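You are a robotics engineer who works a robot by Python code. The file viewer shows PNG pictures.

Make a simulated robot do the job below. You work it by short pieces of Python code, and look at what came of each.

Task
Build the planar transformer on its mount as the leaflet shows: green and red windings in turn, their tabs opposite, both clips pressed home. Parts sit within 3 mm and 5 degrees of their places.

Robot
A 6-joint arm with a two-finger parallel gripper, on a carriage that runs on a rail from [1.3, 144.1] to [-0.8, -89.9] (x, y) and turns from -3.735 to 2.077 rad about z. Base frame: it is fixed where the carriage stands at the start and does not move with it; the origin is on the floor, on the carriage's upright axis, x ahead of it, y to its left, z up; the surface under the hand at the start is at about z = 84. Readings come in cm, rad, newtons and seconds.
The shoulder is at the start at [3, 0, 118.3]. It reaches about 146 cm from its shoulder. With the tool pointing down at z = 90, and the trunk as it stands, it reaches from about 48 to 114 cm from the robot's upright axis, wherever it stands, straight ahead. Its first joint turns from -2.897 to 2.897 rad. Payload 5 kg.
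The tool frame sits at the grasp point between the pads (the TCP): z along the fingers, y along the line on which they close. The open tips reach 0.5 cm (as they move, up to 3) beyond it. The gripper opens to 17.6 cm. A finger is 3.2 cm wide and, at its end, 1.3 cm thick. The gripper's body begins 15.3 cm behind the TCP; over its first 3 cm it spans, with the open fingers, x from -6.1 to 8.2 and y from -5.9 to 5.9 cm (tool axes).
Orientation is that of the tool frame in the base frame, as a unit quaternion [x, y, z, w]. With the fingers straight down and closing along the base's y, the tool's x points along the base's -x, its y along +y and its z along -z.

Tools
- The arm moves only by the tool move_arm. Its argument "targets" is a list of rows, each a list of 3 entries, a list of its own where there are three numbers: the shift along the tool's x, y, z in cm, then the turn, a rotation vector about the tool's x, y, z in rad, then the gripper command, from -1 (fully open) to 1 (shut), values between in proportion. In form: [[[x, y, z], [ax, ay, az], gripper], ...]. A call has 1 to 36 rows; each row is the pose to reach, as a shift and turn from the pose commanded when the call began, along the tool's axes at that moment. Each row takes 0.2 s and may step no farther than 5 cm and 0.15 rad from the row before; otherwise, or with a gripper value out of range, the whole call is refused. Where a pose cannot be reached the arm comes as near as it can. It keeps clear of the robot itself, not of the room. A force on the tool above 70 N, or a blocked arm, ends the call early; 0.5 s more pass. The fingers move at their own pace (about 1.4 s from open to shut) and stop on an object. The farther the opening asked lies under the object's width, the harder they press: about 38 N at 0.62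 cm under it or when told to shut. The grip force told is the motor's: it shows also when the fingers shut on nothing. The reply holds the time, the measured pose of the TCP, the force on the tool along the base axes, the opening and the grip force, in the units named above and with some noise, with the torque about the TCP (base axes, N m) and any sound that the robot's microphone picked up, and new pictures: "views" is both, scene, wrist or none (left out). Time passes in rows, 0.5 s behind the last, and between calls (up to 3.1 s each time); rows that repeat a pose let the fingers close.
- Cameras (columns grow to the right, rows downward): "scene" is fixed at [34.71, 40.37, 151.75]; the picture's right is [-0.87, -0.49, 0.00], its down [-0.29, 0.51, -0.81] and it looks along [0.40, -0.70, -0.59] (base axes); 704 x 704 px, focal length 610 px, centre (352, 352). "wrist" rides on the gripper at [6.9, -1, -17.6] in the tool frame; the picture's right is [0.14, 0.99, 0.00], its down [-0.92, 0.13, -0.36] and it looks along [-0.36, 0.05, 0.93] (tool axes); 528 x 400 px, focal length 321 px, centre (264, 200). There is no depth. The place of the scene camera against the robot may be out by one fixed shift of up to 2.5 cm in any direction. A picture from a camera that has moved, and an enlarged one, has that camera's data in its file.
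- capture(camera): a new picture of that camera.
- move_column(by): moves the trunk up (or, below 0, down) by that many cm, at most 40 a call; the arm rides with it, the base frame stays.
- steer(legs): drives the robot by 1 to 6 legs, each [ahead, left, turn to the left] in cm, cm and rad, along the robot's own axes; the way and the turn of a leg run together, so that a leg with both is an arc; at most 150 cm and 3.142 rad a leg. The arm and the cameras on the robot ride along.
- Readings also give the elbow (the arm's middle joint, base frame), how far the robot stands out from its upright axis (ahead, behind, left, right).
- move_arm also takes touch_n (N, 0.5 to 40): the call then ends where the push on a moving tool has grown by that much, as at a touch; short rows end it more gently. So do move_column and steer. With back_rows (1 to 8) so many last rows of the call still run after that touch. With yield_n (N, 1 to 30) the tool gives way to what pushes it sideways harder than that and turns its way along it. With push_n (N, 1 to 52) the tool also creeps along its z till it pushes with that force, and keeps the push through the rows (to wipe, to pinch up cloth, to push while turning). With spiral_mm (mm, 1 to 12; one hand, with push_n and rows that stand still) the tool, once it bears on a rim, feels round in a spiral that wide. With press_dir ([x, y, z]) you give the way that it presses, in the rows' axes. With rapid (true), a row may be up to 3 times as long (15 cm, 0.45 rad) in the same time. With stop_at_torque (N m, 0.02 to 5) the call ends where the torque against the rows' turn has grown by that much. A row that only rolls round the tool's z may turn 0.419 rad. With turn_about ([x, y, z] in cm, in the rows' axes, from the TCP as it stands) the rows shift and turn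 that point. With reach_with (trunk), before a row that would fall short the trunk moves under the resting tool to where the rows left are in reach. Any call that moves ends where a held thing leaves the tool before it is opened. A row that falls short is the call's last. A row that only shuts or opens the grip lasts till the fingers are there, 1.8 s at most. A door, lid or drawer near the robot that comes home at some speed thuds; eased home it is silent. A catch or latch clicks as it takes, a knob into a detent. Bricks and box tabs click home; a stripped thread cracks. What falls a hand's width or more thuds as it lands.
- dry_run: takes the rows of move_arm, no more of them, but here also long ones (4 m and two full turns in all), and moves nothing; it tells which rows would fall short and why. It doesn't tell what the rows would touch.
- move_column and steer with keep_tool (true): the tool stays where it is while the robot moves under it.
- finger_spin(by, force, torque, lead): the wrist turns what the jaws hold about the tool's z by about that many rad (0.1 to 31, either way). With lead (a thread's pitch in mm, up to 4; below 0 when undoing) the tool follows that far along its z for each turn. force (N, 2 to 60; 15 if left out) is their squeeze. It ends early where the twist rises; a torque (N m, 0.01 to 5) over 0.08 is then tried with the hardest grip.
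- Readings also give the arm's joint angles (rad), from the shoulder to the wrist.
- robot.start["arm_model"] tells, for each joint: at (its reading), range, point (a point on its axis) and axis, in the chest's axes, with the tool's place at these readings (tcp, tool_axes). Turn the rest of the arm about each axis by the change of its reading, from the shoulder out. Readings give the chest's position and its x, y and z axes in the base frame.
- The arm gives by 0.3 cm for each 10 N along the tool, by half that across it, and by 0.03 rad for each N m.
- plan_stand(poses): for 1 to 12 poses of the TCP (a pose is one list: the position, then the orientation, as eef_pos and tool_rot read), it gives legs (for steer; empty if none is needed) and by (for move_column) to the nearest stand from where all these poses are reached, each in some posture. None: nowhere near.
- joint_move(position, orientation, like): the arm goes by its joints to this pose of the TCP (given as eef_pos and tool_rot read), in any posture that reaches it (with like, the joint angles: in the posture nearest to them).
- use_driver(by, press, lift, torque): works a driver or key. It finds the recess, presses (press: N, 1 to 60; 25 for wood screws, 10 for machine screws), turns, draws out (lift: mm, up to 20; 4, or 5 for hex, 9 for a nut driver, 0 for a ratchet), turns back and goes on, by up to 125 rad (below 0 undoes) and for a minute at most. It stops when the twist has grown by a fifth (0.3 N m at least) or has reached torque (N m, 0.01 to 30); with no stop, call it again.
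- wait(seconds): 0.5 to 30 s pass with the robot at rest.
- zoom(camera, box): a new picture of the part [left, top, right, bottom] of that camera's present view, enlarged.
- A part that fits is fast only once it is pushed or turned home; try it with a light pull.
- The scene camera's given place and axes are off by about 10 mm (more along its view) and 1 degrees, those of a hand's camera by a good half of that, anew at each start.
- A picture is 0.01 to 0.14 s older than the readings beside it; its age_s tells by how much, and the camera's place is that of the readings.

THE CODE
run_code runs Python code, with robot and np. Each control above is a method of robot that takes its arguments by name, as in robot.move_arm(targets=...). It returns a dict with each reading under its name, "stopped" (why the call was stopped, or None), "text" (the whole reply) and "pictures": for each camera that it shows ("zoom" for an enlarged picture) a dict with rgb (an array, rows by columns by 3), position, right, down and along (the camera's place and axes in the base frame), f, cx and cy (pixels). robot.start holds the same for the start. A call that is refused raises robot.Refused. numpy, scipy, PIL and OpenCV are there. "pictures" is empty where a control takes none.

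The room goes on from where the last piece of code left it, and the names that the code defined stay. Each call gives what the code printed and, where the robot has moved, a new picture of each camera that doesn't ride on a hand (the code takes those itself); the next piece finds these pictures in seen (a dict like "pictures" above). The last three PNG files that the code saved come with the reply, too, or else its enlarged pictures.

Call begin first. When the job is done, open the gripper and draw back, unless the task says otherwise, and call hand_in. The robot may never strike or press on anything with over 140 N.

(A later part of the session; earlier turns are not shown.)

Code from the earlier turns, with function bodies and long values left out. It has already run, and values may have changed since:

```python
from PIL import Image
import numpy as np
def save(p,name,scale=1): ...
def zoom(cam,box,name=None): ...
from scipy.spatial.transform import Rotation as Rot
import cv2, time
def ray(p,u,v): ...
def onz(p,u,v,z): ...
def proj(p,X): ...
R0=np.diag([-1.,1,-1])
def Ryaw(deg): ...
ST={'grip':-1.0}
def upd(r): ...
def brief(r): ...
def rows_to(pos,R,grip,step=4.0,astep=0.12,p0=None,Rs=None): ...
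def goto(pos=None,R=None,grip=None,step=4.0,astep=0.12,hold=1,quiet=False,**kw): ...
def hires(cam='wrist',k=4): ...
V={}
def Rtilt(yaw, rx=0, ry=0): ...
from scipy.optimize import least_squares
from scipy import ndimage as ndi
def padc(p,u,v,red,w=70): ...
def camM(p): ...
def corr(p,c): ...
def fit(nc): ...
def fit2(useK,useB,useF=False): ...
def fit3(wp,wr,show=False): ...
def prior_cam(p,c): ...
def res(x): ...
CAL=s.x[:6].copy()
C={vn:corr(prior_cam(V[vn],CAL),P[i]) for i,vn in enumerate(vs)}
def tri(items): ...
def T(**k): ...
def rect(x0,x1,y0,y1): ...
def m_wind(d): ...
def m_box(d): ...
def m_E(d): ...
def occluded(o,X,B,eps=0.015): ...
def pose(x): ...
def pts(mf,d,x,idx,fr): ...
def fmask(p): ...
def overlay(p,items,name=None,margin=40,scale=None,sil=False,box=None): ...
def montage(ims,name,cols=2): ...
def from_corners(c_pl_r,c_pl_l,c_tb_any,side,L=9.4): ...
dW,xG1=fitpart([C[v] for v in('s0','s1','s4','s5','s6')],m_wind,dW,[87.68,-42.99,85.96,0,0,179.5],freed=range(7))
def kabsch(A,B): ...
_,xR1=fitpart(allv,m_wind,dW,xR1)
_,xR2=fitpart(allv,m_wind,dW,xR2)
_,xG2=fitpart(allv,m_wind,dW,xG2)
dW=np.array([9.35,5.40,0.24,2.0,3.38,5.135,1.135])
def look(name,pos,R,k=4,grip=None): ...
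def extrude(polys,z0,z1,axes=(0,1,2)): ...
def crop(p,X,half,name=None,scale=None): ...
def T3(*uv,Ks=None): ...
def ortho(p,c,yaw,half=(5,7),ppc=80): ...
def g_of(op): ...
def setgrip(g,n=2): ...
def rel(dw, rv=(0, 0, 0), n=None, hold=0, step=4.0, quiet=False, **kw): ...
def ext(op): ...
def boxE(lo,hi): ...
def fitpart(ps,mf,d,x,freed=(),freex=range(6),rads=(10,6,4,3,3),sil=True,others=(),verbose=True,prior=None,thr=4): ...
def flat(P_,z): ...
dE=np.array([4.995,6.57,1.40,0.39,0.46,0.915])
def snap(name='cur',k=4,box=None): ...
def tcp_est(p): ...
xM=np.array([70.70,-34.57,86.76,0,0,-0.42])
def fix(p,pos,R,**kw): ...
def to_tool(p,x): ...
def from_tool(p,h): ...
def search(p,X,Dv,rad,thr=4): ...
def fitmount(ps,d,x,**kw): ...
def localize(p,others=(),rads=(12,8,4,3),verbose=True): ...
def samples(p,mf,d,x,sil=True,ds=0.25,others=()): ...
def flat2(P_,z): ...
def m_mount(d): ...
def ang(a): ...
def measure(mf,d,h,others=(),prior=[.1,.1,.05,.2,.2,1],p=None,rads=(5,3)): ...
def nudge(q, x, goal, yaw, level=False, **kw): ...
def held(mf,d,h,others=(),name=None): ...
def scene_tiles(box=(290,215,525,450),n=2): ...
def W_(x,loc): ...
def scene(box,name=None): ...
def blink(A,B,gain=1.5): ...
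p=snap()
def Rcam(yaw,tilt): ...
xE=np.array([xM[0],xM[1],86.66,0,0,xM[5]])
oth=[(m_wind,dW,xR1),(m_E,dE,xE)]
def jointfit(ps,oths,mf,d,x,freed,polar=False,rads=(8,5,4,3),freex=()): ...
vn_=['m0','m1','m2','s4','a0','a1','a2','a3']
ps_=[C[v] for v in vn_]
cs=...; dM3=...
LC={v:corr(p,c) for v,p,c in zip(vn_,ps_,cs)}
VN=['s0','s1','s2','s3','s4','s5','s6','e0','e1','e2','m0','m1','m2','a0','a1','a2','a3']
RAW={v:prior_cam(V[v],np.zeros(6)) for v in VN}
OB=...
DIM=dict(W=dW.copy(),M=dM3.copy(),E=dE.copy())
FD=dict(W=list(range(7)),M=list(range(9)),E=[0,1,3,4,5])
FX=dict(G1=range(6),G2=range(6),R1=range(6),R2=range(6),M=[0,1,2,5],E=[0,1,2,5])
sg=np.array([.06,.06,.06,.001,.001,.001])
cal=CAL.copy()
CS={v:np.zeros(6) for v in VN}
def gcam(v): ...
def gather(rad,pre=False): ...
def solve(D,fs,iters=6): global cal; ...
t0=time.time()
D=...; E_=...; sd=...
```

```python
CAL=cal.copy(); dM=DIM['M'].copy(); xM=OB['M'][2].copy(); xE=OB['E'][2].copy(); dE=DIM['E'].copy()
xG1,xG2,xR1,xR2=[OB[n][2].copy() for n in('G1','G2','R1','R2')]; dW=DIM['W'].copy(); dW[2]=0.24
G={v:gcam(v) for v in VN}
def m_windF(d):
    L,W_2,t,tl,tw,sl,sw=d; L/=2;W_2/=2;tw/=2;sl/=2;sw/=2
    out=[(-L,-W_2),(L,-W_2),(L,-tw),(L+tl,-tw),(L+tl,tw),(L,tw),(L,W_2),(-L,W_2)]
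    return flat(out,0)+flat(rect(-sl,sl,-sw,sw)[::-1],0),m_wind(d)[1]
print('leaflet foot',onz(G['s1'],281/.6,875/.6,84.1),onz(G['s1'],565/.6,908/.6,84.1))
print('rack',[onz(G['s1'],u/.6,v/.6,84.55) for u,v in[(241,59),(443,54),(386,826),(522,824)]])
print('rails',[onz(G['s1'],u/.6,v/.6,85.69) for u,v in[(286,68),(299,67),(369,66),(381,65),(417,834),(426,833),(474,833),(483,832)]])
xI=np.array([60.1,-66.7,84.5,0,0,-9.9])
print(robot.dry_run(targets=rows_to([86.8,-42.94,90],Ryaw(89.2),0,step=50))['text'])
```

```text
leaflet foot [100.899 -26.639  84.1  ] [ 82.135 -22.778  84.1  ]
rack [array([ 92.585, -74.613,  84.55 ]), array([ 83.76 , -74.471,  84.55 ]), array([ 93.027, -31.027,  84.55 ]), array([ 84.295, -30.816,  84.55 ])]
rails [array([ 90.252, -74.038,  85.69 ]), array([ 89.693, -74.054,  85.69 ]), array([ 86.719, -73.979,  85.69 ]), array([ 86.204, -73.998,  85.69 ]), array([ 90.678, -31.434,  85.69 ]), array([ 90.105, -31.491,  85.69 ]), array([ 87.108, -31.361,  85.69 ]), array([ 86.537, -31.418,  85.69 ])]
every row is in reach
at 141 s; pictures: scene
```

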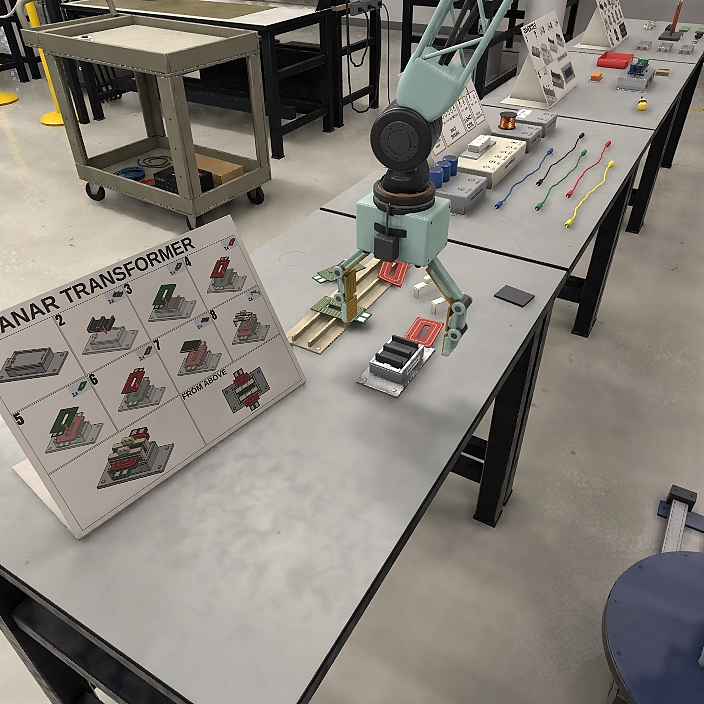

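```python
def brief(r):
    R=Rot.from_quat(r['tool_rot']).as_matrix(); e=Rot.from_matrix(R@R0.T).as_euler('xyz',degrees=True)
    keys=('time','eef_pos','tool_rot','wrist_force','torque','opening','finger_force','joint angles','elbow','trunk travel','robot x','stands out','chest','mean force','joints allow')
    extra=[l[:110] for l in r['text'].split('\n') if not l.startswith(keys)]
    print('t',r['time'],'pos',r['eef_pos'],'rpy',e.round(1),'F',r.get('mean force',r['wrist_force']),'T',r['torque'],'open',r['opening'],'ff',r['finger_force'],extra)
rel([0,0,4],quiet=True)
gc=W_(xG1,[1.0,0,0])
goto([gc[0],gc[1],93],Ryaw(xG1[5]-90),grip=g_of(12.8),hold=1)
goto([gc[0],gc[1],89.5],Ryaw(xG1[5]-90),hold=1)
p=snap(); _,x=fitpart([p],m_windF,dW,xG1,freex=[0,1,2,5],rads=(10,6,3)); print(tcp_est(p)[0],W_(x,[1,0,0])); overlay(p,[(m_windF,dW,x)],'a.png',margin=150)
```

```text
t 143.7 pos [87.04, -43.0, 92.79] rpy [ 0.3  0.  89.4] F [-0.6, -0.2, 0.6] T [-0.01, 0.01, -0.01] open 12.81 ff 0.0 []
t 144.6 pos [86.75, -42.82, 89.62] rpy [ 0.1  0.4 88.9] F [-0.1, 0.1, 0.4] T [0.04, 0.03, -0.01] open 12.81 ff 0.1 []
 pose [ 87.833 -42.863  85.969  -0.09   -0.071 179.025] n 166 med 0.17 in 0.99
[ 86.776 -42.781  89.718] [ 86.833 -42.846  85.97 ]
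at 145 s; pictures: scene, a.png
```

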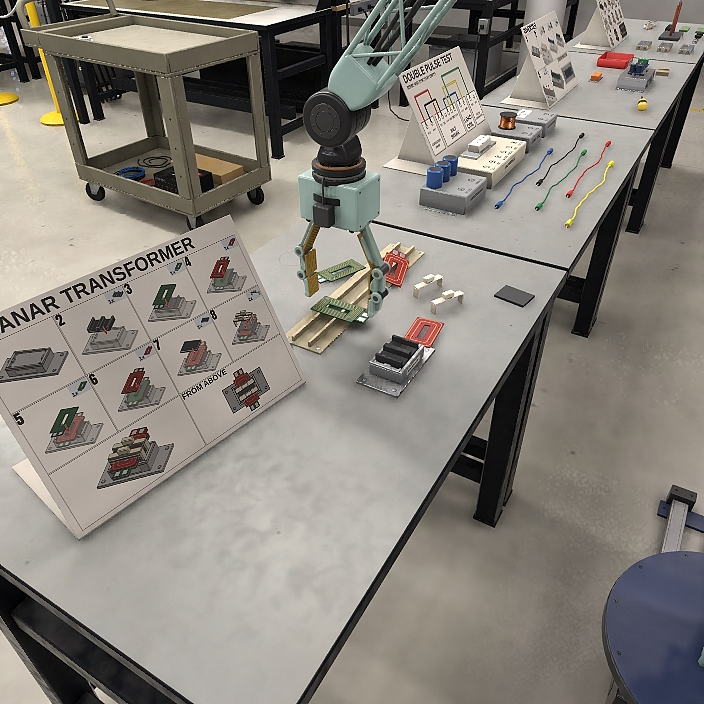

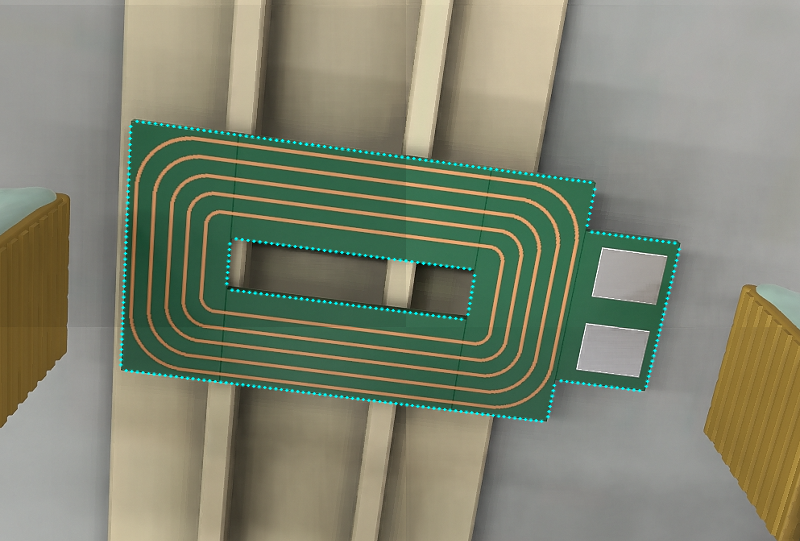

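```python
EXT=ext(11.38); print(EXT)
def Rgrip(x,sgn=-1): # tool orientation for an end grip on a winding with pose x
    return pose(x)[0]@Rot.from_euler('z',90*sgn,degrees=True).as_matrix()@R0
fix(p,W_(x,[1,0,-0.24-0.3+EXT]),Ryaw(x[5]-90),step=0.5,hold=1,touch_n=5)
brief(setgrip(g_of(12.0),2))
p=snap(); _,x=fitpart([p],m_windF,dW,x,freex=[0,1,2,5],rads=(12,6,3)); h=to_tool(p,x); print('in tool',h[1],'e',EXT-h[1][2]-0.24)
assert abs(h[1][0])<0.3 and abs(abs(h[1][1])-1)<0.25
brief(setgrip(g_of(11.0),3))
rel([0,0,2.5],step=0.7,hold=1)
p=snap(); _,x=fitpart([p],m_windF,dW,from_tool(p,h),rads=(12,6,3)); hW=to_tool(p,x); print('in tool',hW[1],'e',EXT-hW[1][2]-0.24); overlay(p,[(m_windF,dW,x)],'a.png',margin=150)
```

```text
2.3821209596818202
t 146.4 pos [86.71, -42.93, 87.92] rpy [-0.3 -0.  89. ] F [0.2, 0.3, 0.0] T [0.01, -0.04, 0.04] open 12.81 ff 0.1 []
t 147.1 pos [86.71, -42.92, 87.91] rpy [-0.3 -0.  89. ] F [0.11, 0.29, 0.22] T [0.0, -0.02, 0.0] open 12.0 ff 0.1 []
 pose [ 87.818 -42.876  85.841  -0.09   -0.071 179.106] n 166 med 0.22 in 1.0
in tool [-0.081 -1.064  1.992] e 0.15006601146244947
t 148.6 pos [86.72, -42.92, 87.93] rpy [-0.3 -0.  88.9] F [0.02, -0.11, 0.22] T [0.04, -0.02, 0.02] open 11.38 ff 20.5 []
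t 149.8 pos [86.68, -42.94, 90.62] rpy [-0.3 -0.  88.9] F [-0.1, 0.0, -1.2] T [0.03, -0.04, -0.02] open 11.38 ff 19.9 []
 pose [ 87.707 -42.962  88.539  -1.108  -0.955 179.248] n 141 med 0.48 in 0.9
in tool [-0.032 -0.989  1.932] e 0.20986719448247682
at 150 s; pictures: scene, a.png
```

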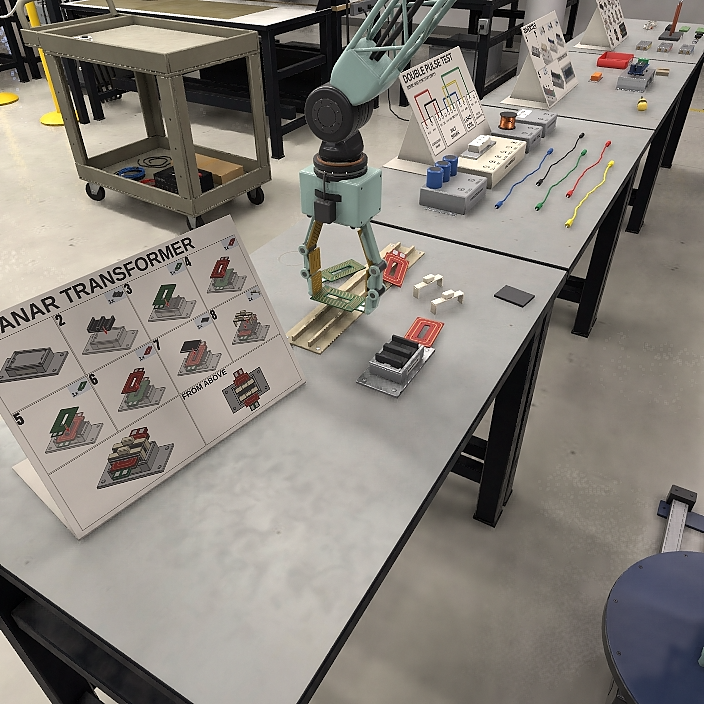

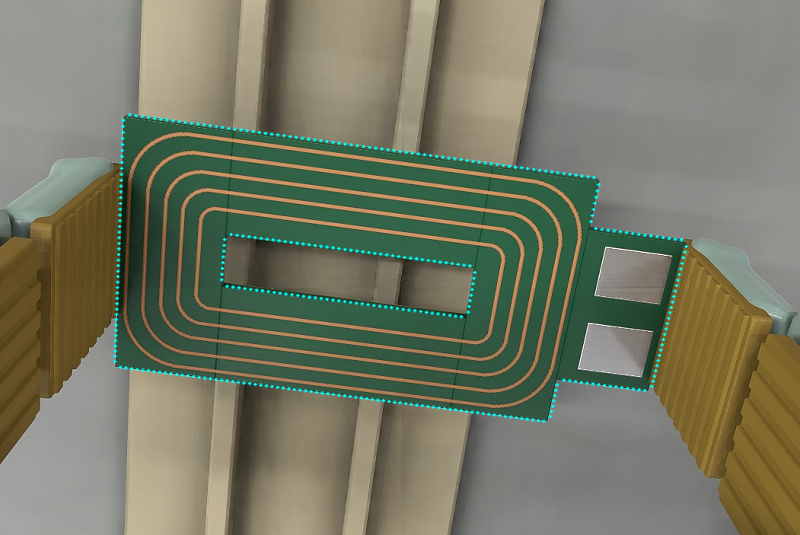

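```python
from scipy.signal import find_peaks
def ortho3(p,x,half=(7,3),ppc=100):
    a=(np.arange(int(2*half[0]*ppc))+.5)/ppc-half[0]; b=(np.arange(int(2*half[1]*ppc))+.5)/ppc-half[1]
    A,B=np.meshgrid(a,b,indexing='ij'); uv=proj(p,W_(x,np.c_[A.ravel(),B.ravel(),np.zeros(A.size)])).astype(np.float32)-0.5
    return cv2.remap(p['rgb'],uv[:,0].reshape(A.shape),uv[:,1].reshape(A.shape),cv2.INTER_CUBIC),a,b
def edges1(pr,ax,h=2.0):
    g=np.gradient(ndi.gaussian_filter1d(pr.astype(float),1.2)); k,_=find_peaks(abs(g),height=h,distance=4)
    return [round(float(ax[i]+0.01*0.5*(abs(g[i-1])-abs(g[i+1]))/(abs(g[i-1])-2*abs(g[i])+abs(g[i+1]))),3) for i in k]
for nm,pp_,xx,ch in(('G',G['s4'],xG1,0),('G',p,x,0),('R',G['s4'],xR1,1),('R',G['s5'],xR1,1)):
    im,a,b=ortho3(pp_,xx); c=im[...,ch]
    print(nm,'y',edges1(c[500:900].mean(0),b,3)); print(nm,'x',edges1(c[:,270:330].mean(1),a,3)[:26])
    print('  pads y',edges1(c[1250:1300].mean(0),b,6),'x',edges1(c[1180:,360:400].mean(1),a[1180:],6))
```

```text
G y [-2.745, -2.562, -2.486, -2.212, -2.136, -1.844, -1.77, -1.495, -1.42, -1.129, -1.054, -0.575, -0.535, 0.511, 0.558, 1.053, 1.127, 1.419, 1.495, 1.769, 1.844, 2.135, 2.21, 2.485, 2.56, 2.659, 2.722]
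G x [-4.682, -4.566, -4.488, -4.199, -4.122, -3.833, -3.757, -3.482, -3.406, -3.118, -3.04, -2.55, -2.493, -2.331, -2.099, -1.954, 1.013, 1.067, 1.459, 1.595, 2.374, 2.516, 2.567, 3.059, 3.136, 3.426]
  pads y [-1.402, -1.362, -0.346, -0.306, 0.295, 1.347, 1.387, 1.689] x [5.106, 6.499, 6.686, 6.817]
G y [-2.707, -2.551, -2.479, -2.206, -2.135, -1.844, -1.774, -1.499, -1.428, -1.139, -1.066, -0.589, -0.494, 0.514, 1.021, 1.093, 1.385, 1.457, 1.732, 1.805, 2.096, 2.168, 2.444, 2.516, 2.678, 2.712]
G x [-6.888, -6.824, -6.489, -6.047, -5.979, -5.883, -4.727, -4.655, -4.554, -4.484, -4.185, -4.118, -3.82, -3.75, -3.472, -3.4, -3.106, -3.033, -2.573, -2.533, -2.113, -2.032, 0.575, 1.024, 1.088, 2.528]
  pads y [-1.699, -1.402, -1.364, -0.324, 0.269, 0.306, 1.317, 1.351, 1.711] x [5.07, 6.454, 6.622, 6.676]
R y [-2.714, -2.675, -2.546, -2.374, -1.646, -1.474, -0.564, -0.513, 0.56, 1.504, 1.675, 2.404, 2.574, 2.707, 2.747]
R x [-4.691, -4.654, -4.555, -4.392, -3.657, -3.491, -2.569, -2.516, -2.351, 0.742, 2.575, 3.513, 3.687, 4.412, 4.586, 4.675, 4.711, 6.709, 6.81, 6.851, 6.932]
  pads y [-1.688, -1.388, -0.292, 0.305, 1.369, 1.405, 1.691, 1.736, 1.82] x [5.1, 5.138, 6.493, 6.711]
R y [-2.695, -2.544, -2.37, -1.642, -1.475, -0.55, 0.531, 0.575, 1.5, 1.677, 2.397, 2.57, 2.725]
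R x [-4.743, -4.684, -4.556, -4.384, -3.656, -3.487, -2.548, 2.465, 2.552, 3.505, 3.678, 4.403, 4.574, 4.657, 4.697, 6.675]
  pads y [-1.987, -1.396, -1.357, -0.298, 0.292, 1.4, 1.704] x [5.078, 5.122, 6.475, 6.675]
at 150 s; pictures: none, as the robot has not moved
```

```python
def mk_tracks(ys,hw):
    E=[]
    for c in ys:
        for s in(-1,1):
            F=flat(rect(-2.4,2.4,s*c-hw,s*c+hw),0); E+=[F[0],F[2]]
            F=flat(rect(s*(c+2.005)-hw,s*(c+2.005)+hw,-0.6,0.6),0); E+=[F[1],F[3]]*2
    for s in(-1,1): E+=flat(rect(5.1,6.48,s*0.845-0.545,s*0.845+0.545),0)
    B=m_wind(dW)[1]
    return lambda d:(E,B)
m_G=mk_tracks([1.091,1.457,1.807,2.173,2.523],0.038); m_R=mk_tracks([1.575,2.475],0.086)
def fitw(ps,col,x,coarse=(12,6),freex=range(6),prior=None,verbose=True,others=()):
    if coarse: _,x=fitpart(ps,m_windF,dW,x,freex=[0,1,2,5],rads=coarse,verbose=False,prior=[.5,.5,.15,1,1,3],others=others)
    ST['polar']=True
    try: _,x=fitpart(ps,m_G if col=='G' else m_R,dW,x,freex=freex,rads=(8,4,3),prior=prior,verbose=verbose,others=others)
    finally: ST['polar']=False
    return x
for v in('s4','s5','s0','m1'): fitw([G[v]],'G',xG1)
for v in('s4','s5','s0'): fitw([G[v]],'R',xR1)
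x=fitw([p],'G',x); hW=to_tool(p,x); print('in tool',hW[1],'e',EXT-hW[1][2]-0.24)
goto([84,-42,93.5],Ryaw(89.3),quiet=True)
def tool_for(h,x): # tool pose that puts the held part at pose x
    R,c=pose(x); Rt=R@h[0].T; return c-Rt@h[1],Rt
TOP=xE[2]+dE[2]; print('leg top',TOP)
goal=np.array([xE[0],xE[1],TOP+0.24+0.9,0,0,xE[5]+180]); t_,R_=tool_for(hW,goal)
goto(t_+[0,0,2],R_,quiet=True); goto(t_,R_,hold=2)
oth=[(m_wind,dW,xR1),(m_E,dE,xE)]
def heldw(col,h,name='a.png'):
    p=snap(); x=from_tool(p,h); q=localize(p,others=oth+[(m_wind,dW,x)],rads=(8,6,4,3),verbose=False); qq=ST['q']
    x=fitw([q],col,from_tool(q,h),coarse=None,verbose=False); h2=to_tool(q,x)
    print('offset',(x[:2]-xE[:2]).round(3),'bottom-legtop',round(x[2]-0.24-TOP,3),'tilt',x[3:5].round(2),'yaw',round((x[5]-xE[5]+90)%180-90,2),'slip',(h2[1]-h[1]).round(2),'q',np.round(qq,2),np.round(ST['q'],2),'F',ST['r']['mean force'])
    overlay(q,[(m_windF,dW,x),(m_mount,dM,xM),(m_E,dE,xE)],name,margin=30,scale=1.0,sil=True); return q,x
q,x=heldw('G',hW)
```

```text
pose [ 87.8   -42.957  85.944   0.047  -0.174 179.162] n 508 med 0.06 in 1.0
 pose [ 87.818 -42.938  85.896  -0.081  -0.149 179.289] n 508 med 0.08 in 1.0
 pose [ 87.821 -42.952  85.913  -0.113  -0.195 179.262] n 508 med 0.02 in 1.0
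 pose [ 87.796 -42.955  85.948  -0.004  -0.132 179.075] n 508 med 0.11 in 1.0
 pose [ 70.788 -45.881  84.59   -0.289  -3.588  96.986] n 220 med 0.07 in 1.0
 pose [ 70.793 -45.889  84.573  -0.898  -3.788  96.999] n 220 med 0.06 in 1.0
 pose [ 70.794 -45.891  84.58   -0.179  -3.951  97.044] n 220 med 0.06 in 1.0
 pose [ 87.696 -42.902  88.443  -0.319  -0.481 179.039] n 504 med 0.11 in 1.0
in tool [-0.091 -0.977  2.028] e 0.11407346449897893
leg top 88.07691157730807
t 153.5 pos [69.69, -34.71, 91.29] rpy [-1.1 -0.2 89.4] F [0.26, -0.07, -1.03] T [0.01, -0.04, 0.02] open 11.38 ff 20.5 []
offset [-0.011 -0.151] bottom-legtop 0.909 tilt [-0.42  0.07] yaw 0.06 slip [ 0. -0.  0.] q [325.     0.3    0.99] [504.     0.12   1.  ] F [-0.1, 0.02, -0.39]
at 154 s; pictures: scene, a.png
```

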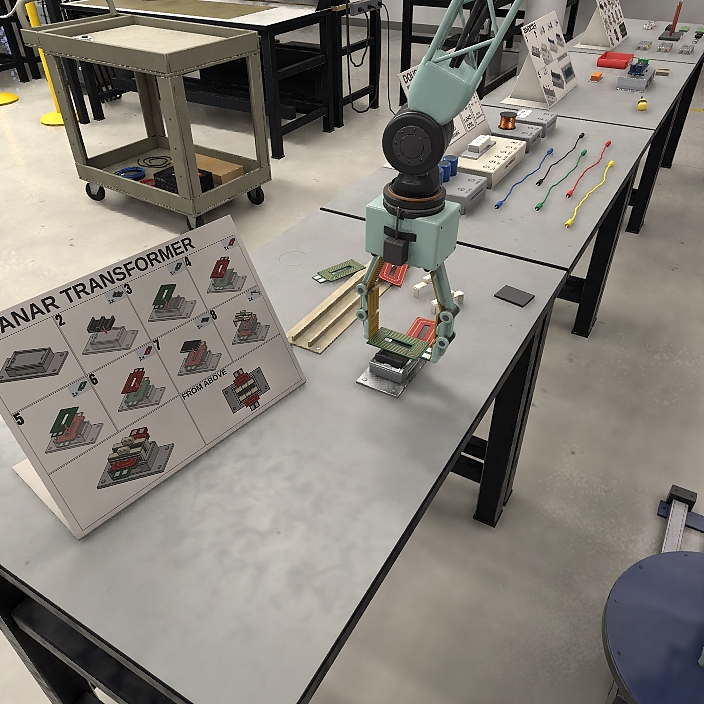

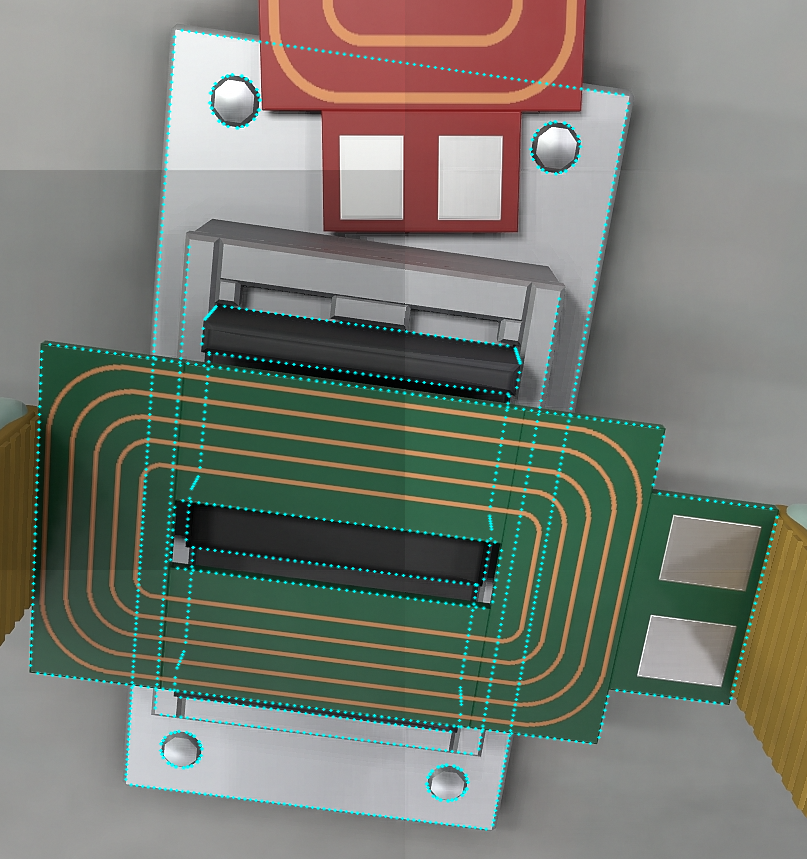

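```python
def align(col,h,q,x,gap=0.2,tol=0.035,maxit=5):
    for i in range(maxit):
        e=xE[:2]-x[:2]; dz=TOP+gap+0.24-x[2]; dyaw=-((x[5]-xE[5]+90)%180-90)
        if np.abs(e).max()<tol and abs(dz)<0.12 and abs(dyaw)<0.3: break
        rv=np.radians([0,0,dyaw if abs(dyaw)>0.25 else 0]); t=tcp_est(q)[0]; e3=np.r_[e,dz if abs(dz)>0.08 else 0]-np.cross(rv,x[:3]-t)
        rel(e3,rv,step=0.3,hold=1,quiet=True); q,x=heldw(col,h)
    return q,x
q,x=align('G',hW,q,x)
```

```text
offset [-0.023 -0.149] bottom-legtop 0.176 tilt [-0.43  0.15] yaw 0.05 slip [ 0. -0.  0.] q [330.     0.29   1.  ] [504.     0.12   1.  ] F [0.12, -0.09, -0.28]
offset [0.035 0.058] bottom-legtop 0.263 tilt [-0.45  0.19] yaw 0.04 slip [ 0. -0.  0.] q [333.     0.31   0.99] [504.     0.12   1.  ] F [0.41, -0.05, -0.47]
offset [-0.039  0.016] bottom-legtop 0.255 tilt [-0.36  0.13] yaw 0.04 slip [ 0. -0.  0.] q [323.     0.28   1.  ] [504.     0.12   1.  ] F [0.26, -0.14, -0.33]
offset [ 0.008 -0.071] bottom-legtop 0.244 tilt [-0.34  0.11] yaw 0.04 slip [ 0. -0.  0.] q [329.     0.23   1.  ] [504.     0.12   1.  ] F [0.1, -0.14, -0.76]
offset [-0.05   0.009] bottom-legtop 0.231 tilt [-0.39  0.22] yaw 0.04 slip [ 0. -0.  0.] q [332.     0.38   1.  ] [504.     0.12   1.  ] F [-0.32, 0.25, -0.7]
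at 160 s; pictures: scene, a.png
```

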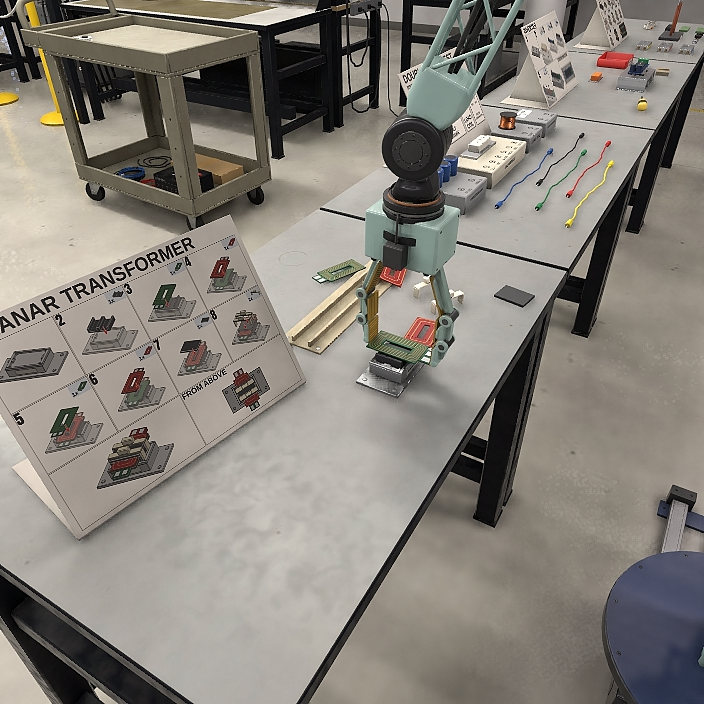

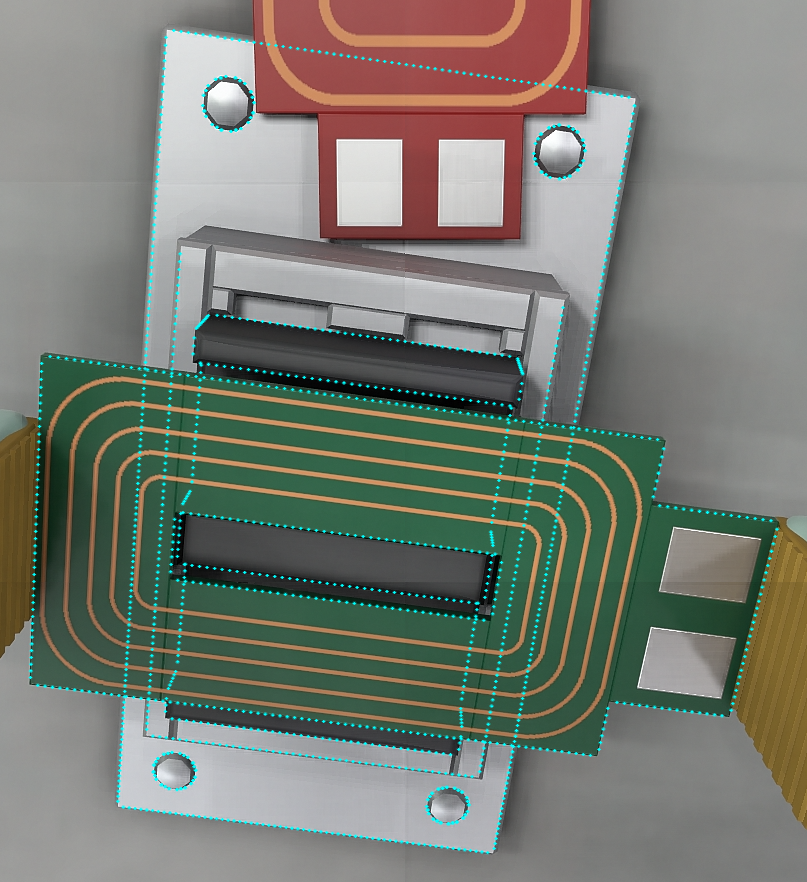

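```python
rel([0,-0.03,0],n=1,quiet=True)
rel([0,0,-1.5],n=18,touch_n=2.5)
q,x=heldw('G',hW)
```

```text
t 163.7 pos [69.71, -34.46, 89.31] rpy [-1.1 -0.1 89.4] F [0.7, 0.1, -0.1] T [-0.04, 0.0, -0.01] open 11.38 ff 20.4 ['stopped in row 17: the force on the tool changed by as much as was asked; the commanded pose now lies on the r']
offset [-0.092  0.039] bottom-legtop -1.0 tilt [-0.3   0.23] yaw 0.04 slip [ 0. -0. -0.] q [340.     0.32   0.99] [506.     0.21   1.  ] F [0.3, 0.02, 0.1]
at 164 s; pictures: scene, a.png
```

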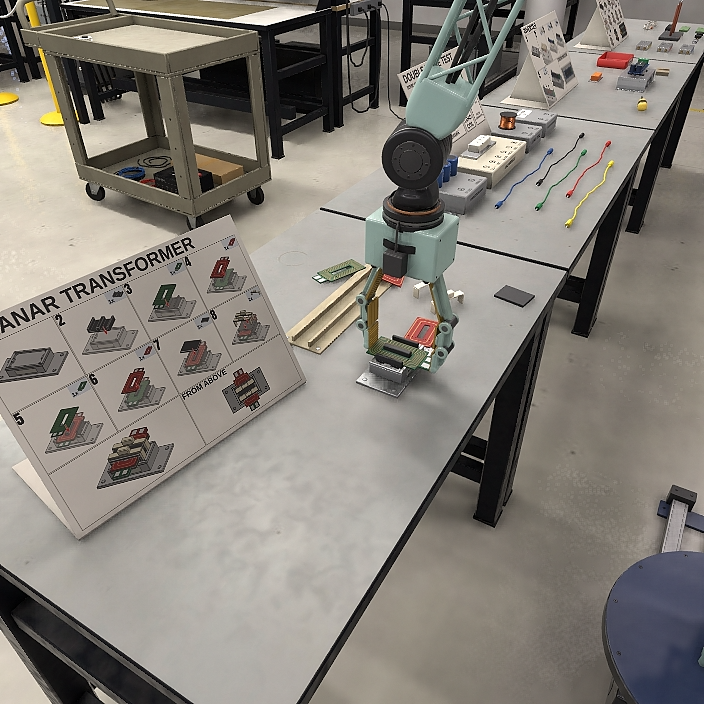

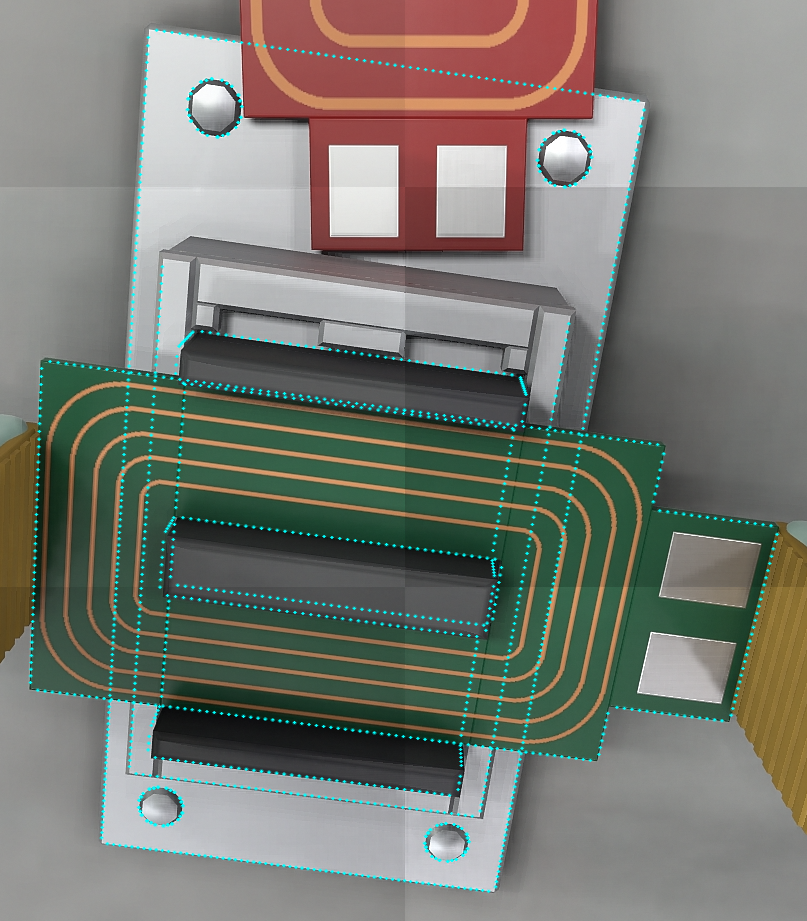

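```python
brief(setgrip(g_of(12.8),2)); rel([0,0,3],step=1,hold=1,quiet=True)
def checkw(col,x,name='a.png'):
    p=snap(); q=localize(p,others=oth+[(m_wind,dW,x)],rads=(8,6,4,3),verbose=False)
    x=fitw([q],col,x,coarse=None,verbose=False,others=[(m_E,dE,xE)])
    print('placed offset',(x[:2]-xE[:2]).round(3),'bottom-legtop',round(x[2]-0.24-TOP,3),'tilt',x[3:5].round(2),'yaw',round(x[5],2),np.round(ST['q'],2))
    crop(q,[xE[0],xE[1],87.5],450,name); return q,x
q,xW1=checkw('G',x)
scene([360,315,440,395],'b.png')
```

```text
t 165.0 pos [69.71, -34.46, 89.31] rpy [-1.1 -0.1 89.4] F [0.02, 0.04, 0.09] T [0.0, -0.01, 0.01] open 12.83 ff 0.0 []
placed offset [-0.091  0.029] bottom-legtop -1.026 tilt [-0.41 -0.13] yaw 179.4 [508.     0.17   1.  ]
at 167 s; pictures: scene, a.png, b.png
```

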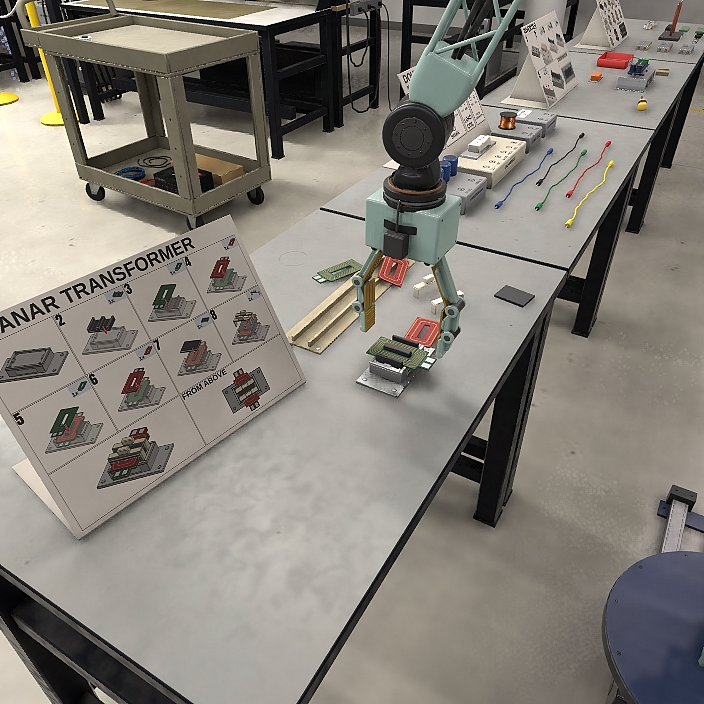

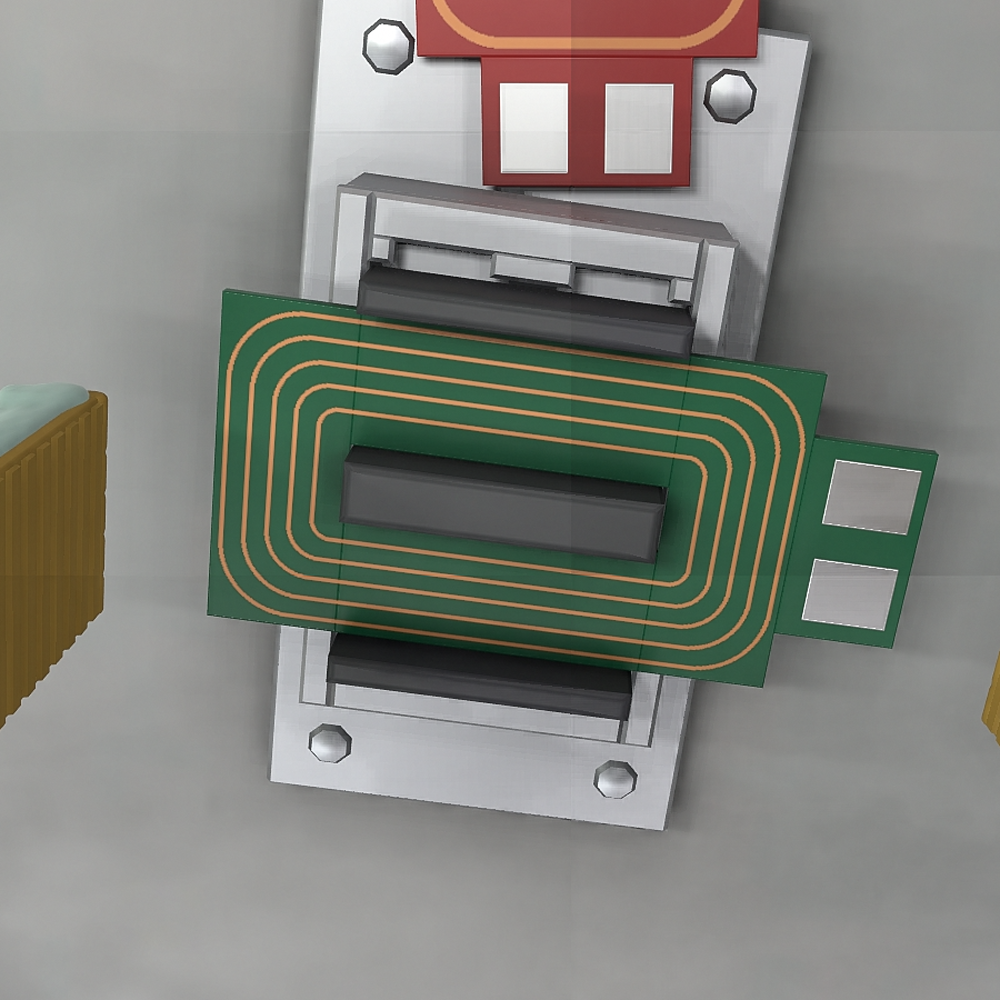

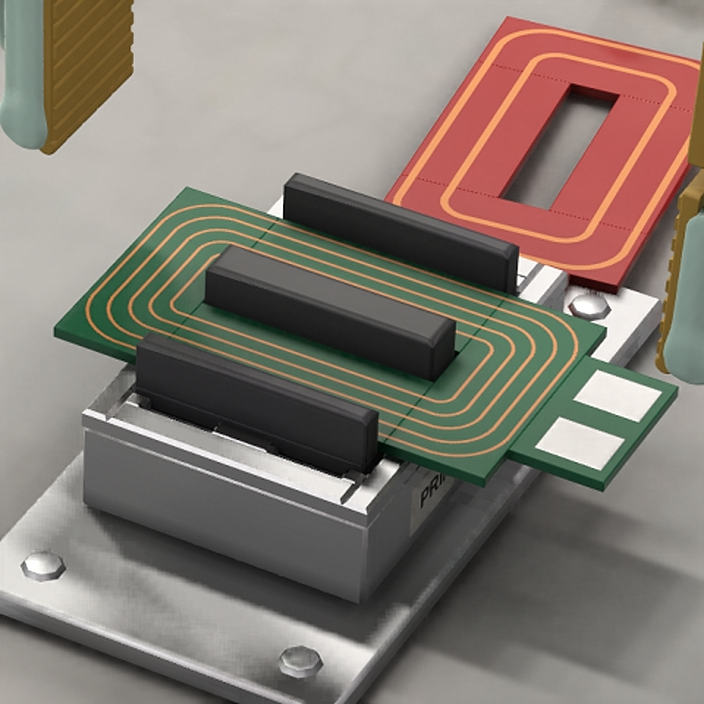

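```python
rel([0,0,3],quiet=True)
EXS=ext(5.42)
def side_pose(x,lx,e,up=0): R,t=pose(x); return W_(x,[lx,0,-0.24-e+EXS+up]),R@R0
t_,R_=side_pose(xR1,0.3,0.15,2.5)
goto([t_[0],t_[1],95],R_,grip=g_of(7.0),hold=2,quiet=True); goto(t_,R_,hold=1)
p=snap(); x=fitw([p],'R',xR1); print(xR1); overlay(p,[(m_windF,dW,x)],'a.png',margin=150)
```

```text
t 169.7 pos [70.54, -46.01, 89.67] rpy [-0.4 -3.5 96.9] F [0.5, 0.0, 0.5] T [0.01, 0.01, 0.03] open 7.0 ff 0.1 []
 pose [ 70.788 -45.769  84.542  -0.608  -3.984  96.934] n 220 med 0.12 in 1.0
[ 70.808 -45.894  84.57   -0.473  -3.876  97.077]
at 170 s; pictures: scene, a.png
```

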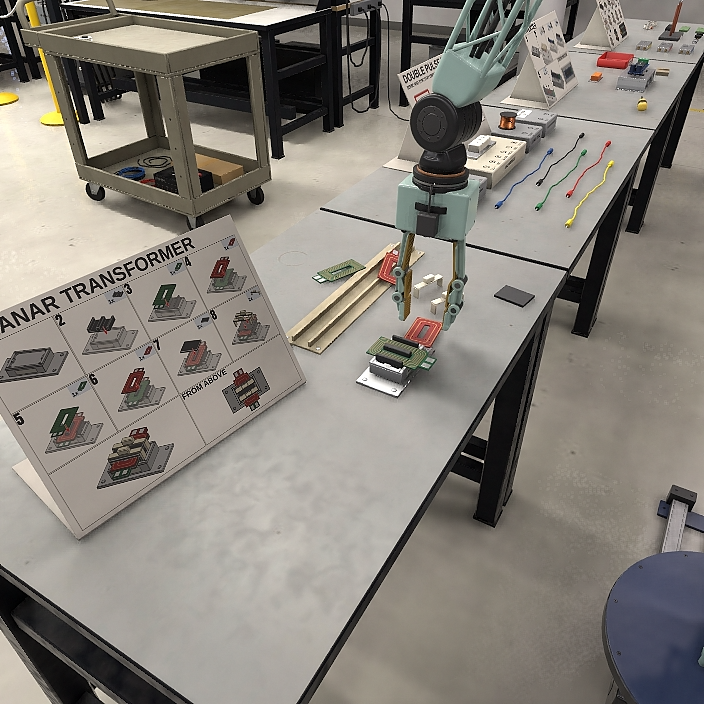

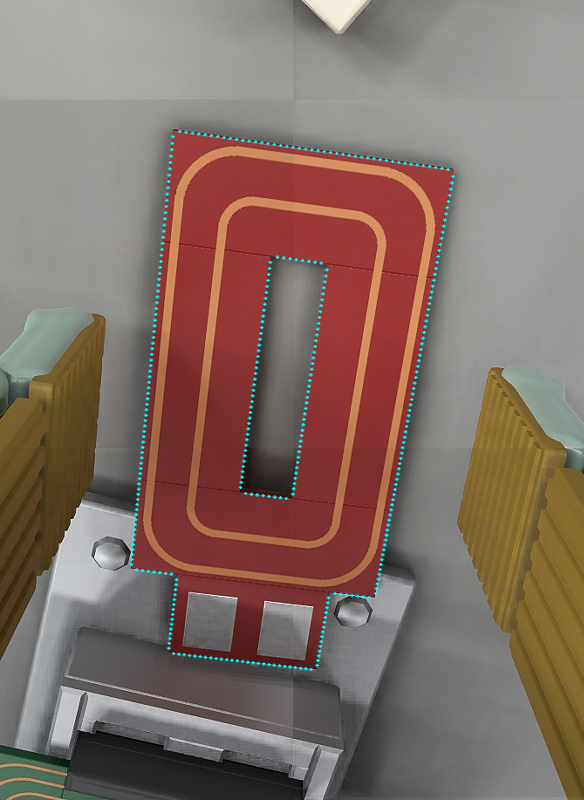

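```python
t_,R_=side_pose(x,0.3,0.15)
fix(p,t_,R_,step=0.3,hold=1,touch_n=3)
p=snap(); x=fitw([p],'R',x); h=to_tool(p,x); e=EXS-h[1][2]-0.24; print('in tool',h[1],'e',e)
if e<0.07:
    rel([0,0,e-0.15],n=2,hold=1,touch_n=3); p=snap(); x=fitw([p],'R',x); h=to_tool(p,x); e=EXS-h[1][2]-0.24; print('in tool',h[1],'e',e)
overlay(p,[(m_windF,dW,x)],'a.png',margin=150)
```

```text
t 172.4 pos [70.78, -45.92, 87.21] rpy [-0.7 -4.3 97. ] F [-0.8, -0.2, -0.2] T [0.05, 0.0, 0.02] open 7.0 ff 0.1 []
 pose [ 70.829 -45.92   84.615  -0.703  -3.92   96.96 ] n 220 med 0.17 in 0.99
in tool [0.189 0.103 2.581] e 0.14390728321342894
at 173 s; pictures: scene, a.png
```

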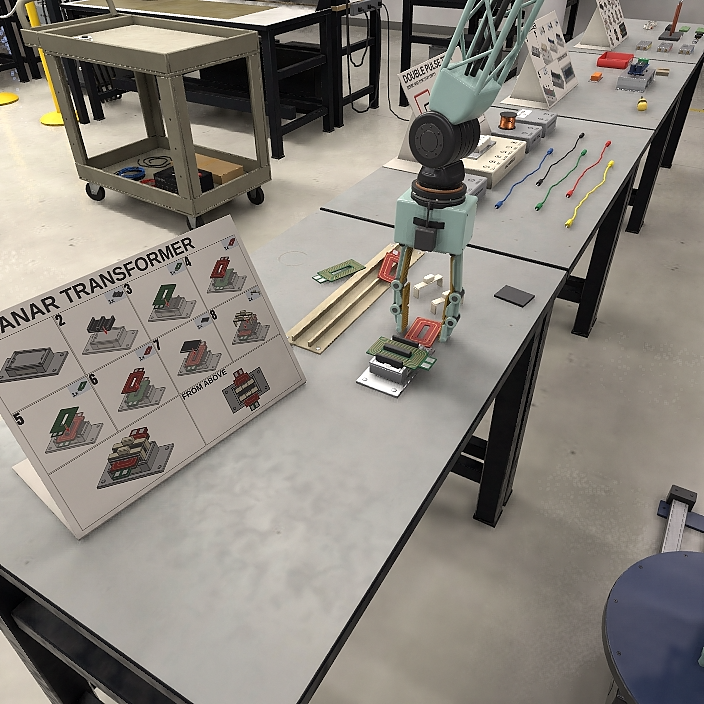

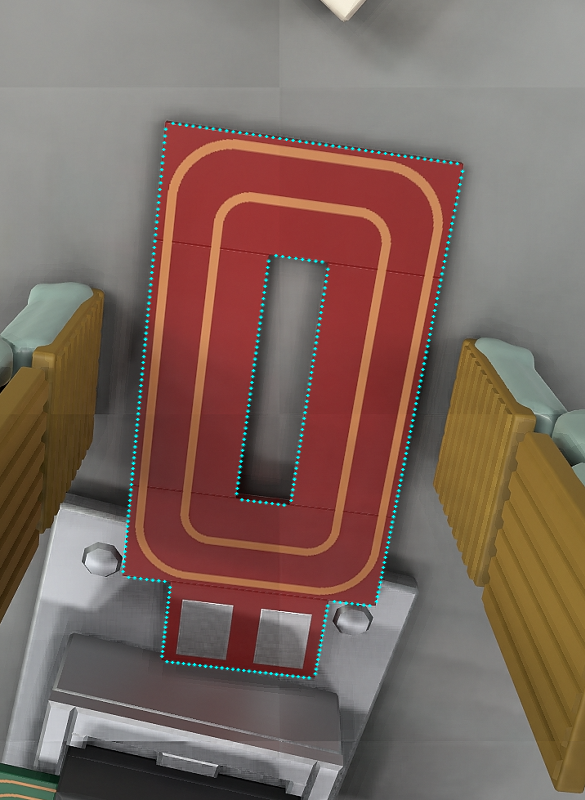

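```python
brief(setgrip(g_of(5.9),2)); brief(setgrip(g_of(5.05),3))
rel([0,-0.3,0.5],n=2,quiet=True); rel([0,-1,2.5],step=0.7,hold=1)
p=snap(); x=fitw([p],'R',from_tool(p,h)); hW=to_tool(p,x); print('in tool',hW[1],'e',EXS-hW[1][2]-0.24); overlay(p,[(m_windF,dW,x)],'a.png',margin=150)
```

```text
t 173.7 pos [70.79, -45.92, 87.23] rpy [-0.7 -4.2 96.9] F [-0.12, 0.22, 0.14] T [-0.01, 0.0, -0.02] open 5.89 ff 0.1 []
t 174.7 pos [70.79, -45.92, 87.23] rpy [-0.7 -4.3 96.9] F [0.15, -0.22, 0.09] T [-0.01, 0.02, -0.01] open 5.43 ff 17.3 []
t 176.8 pos [70.87, -47.02, 90.28] rpy [-0.7 -4.2 96.9] F [0.5, -0.4, 0.0] T [0.02, 0.0, 0.01] open 5.43 ff 17.4 []
 pose [ 70.958 -47.032  87.564  -0.319  -3.924  96.591] n 208 med 0.19 in 0.99
in tool [0.208 0.022 2.582] e 0.14286271702566666
at 177 s; pictures: scene, a.png
```

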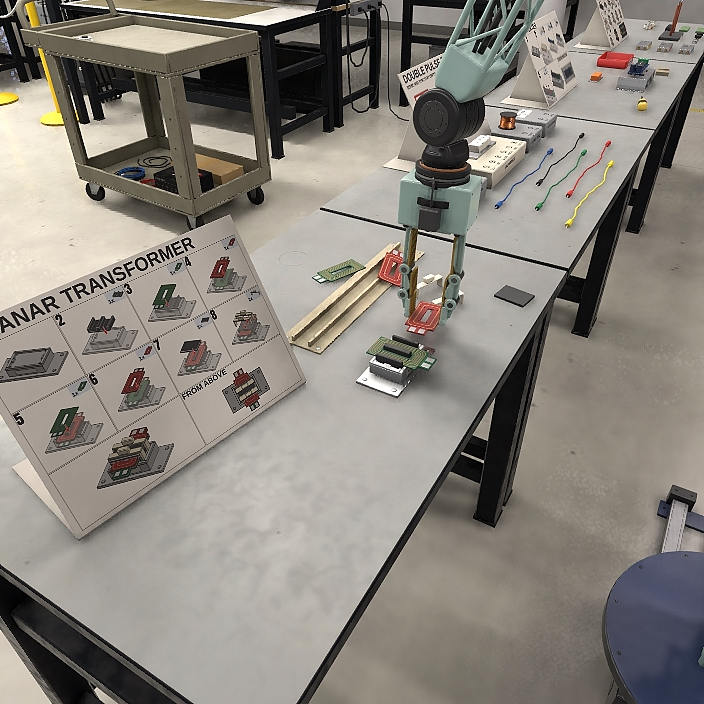

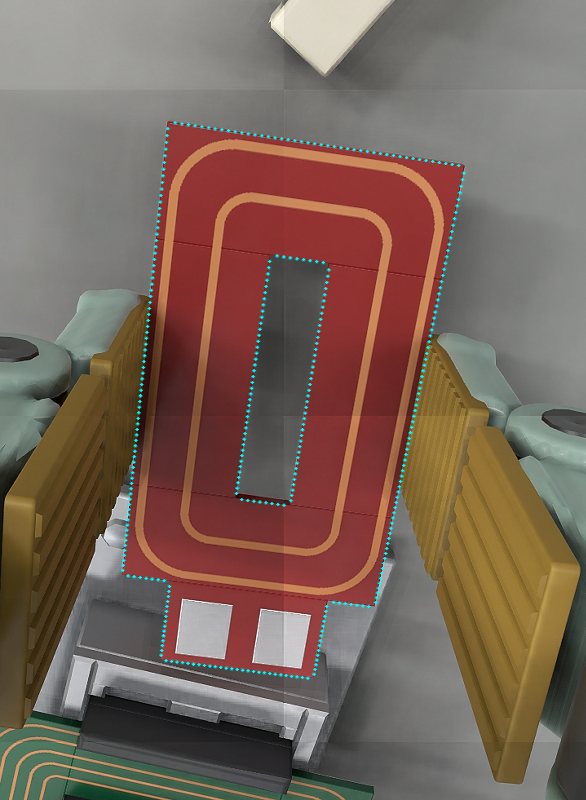

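```python
rel([0,0,3.5],step=2,quiet=True)
def lay_on_rack(h,yaw,op):
    goal=np.array([88.47-0.45*np.cos(np.radians(yaw)),-43,85.93+0.8,0,0,yaw]); t_,R_=tool_for(h,goal)
    goto(t_+[0,0,4],R_,step=3,astep=0.1,quiet=True); goto(t_,R_,step=2,hold=1)
    rel([0,0,-1.3],n=14,touch_n=2.5); brief(setgrip(g_of(op),2)); rel([0,0,4],step=1.5,quiet=True)
    goal[2]=85.93; return goal
xr=lay_on_rack(hW,-0.6,7.0)
gc=W_(xr,[1,0,0]); goto([gc[0],gc[1],92],Ryaw(89.4),grip=g_of(12.8),quiet=True); goto([gc[0],gc[1],89.5],Ryaw(89.4),hold=1)
p=snap(); x=fitw([p],'R',xr,coarse=(20,12,6)); overlay(p,[(m_windF,dW,x)],'a.png',margin=150)
```

```text
t 183.0 pos [88.13, -43.08, 89.15] rpy [-0.6 -0.  -0.1] F [0.2, 0.4, -0.3] T [-0.01, 0.02, -0.02] open 5.43 ff 17.6 []
t 185.1 pos [88.12, -43.02, 88.68] rpy [-0.6  0.   0. ] F [-0.1, -0.2, 0.3] T [0.02, 0.0, -0.01] open 5.43 ff 17.5 ['stopped in row 8: the force on the tool changed by as much as was asked; the commanded pose now lies on the ro']
t 186.0 pos [88.12, -43.02, 88.68] rpy [-0.6  0.   0. ] F [0.21, 0.0, -0.12] T [0.02, 0.01, -0.05] open 6.97 ff 0.0 []
t 191.1 pos [89.01, -43.16, 89.55] rpy [ 0.1 -0.1 89.4] F [-0.3, -0.1, 0.6] T [0.01, -0.06, 0.0] open 12.75 ff 0.1 []
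 pose [ 87.879 -43.211  85.918  -0.178   0.295  -0.128] n 220 med 0.11 in 1.0
at 192 s; pictures: scene, a.png
```

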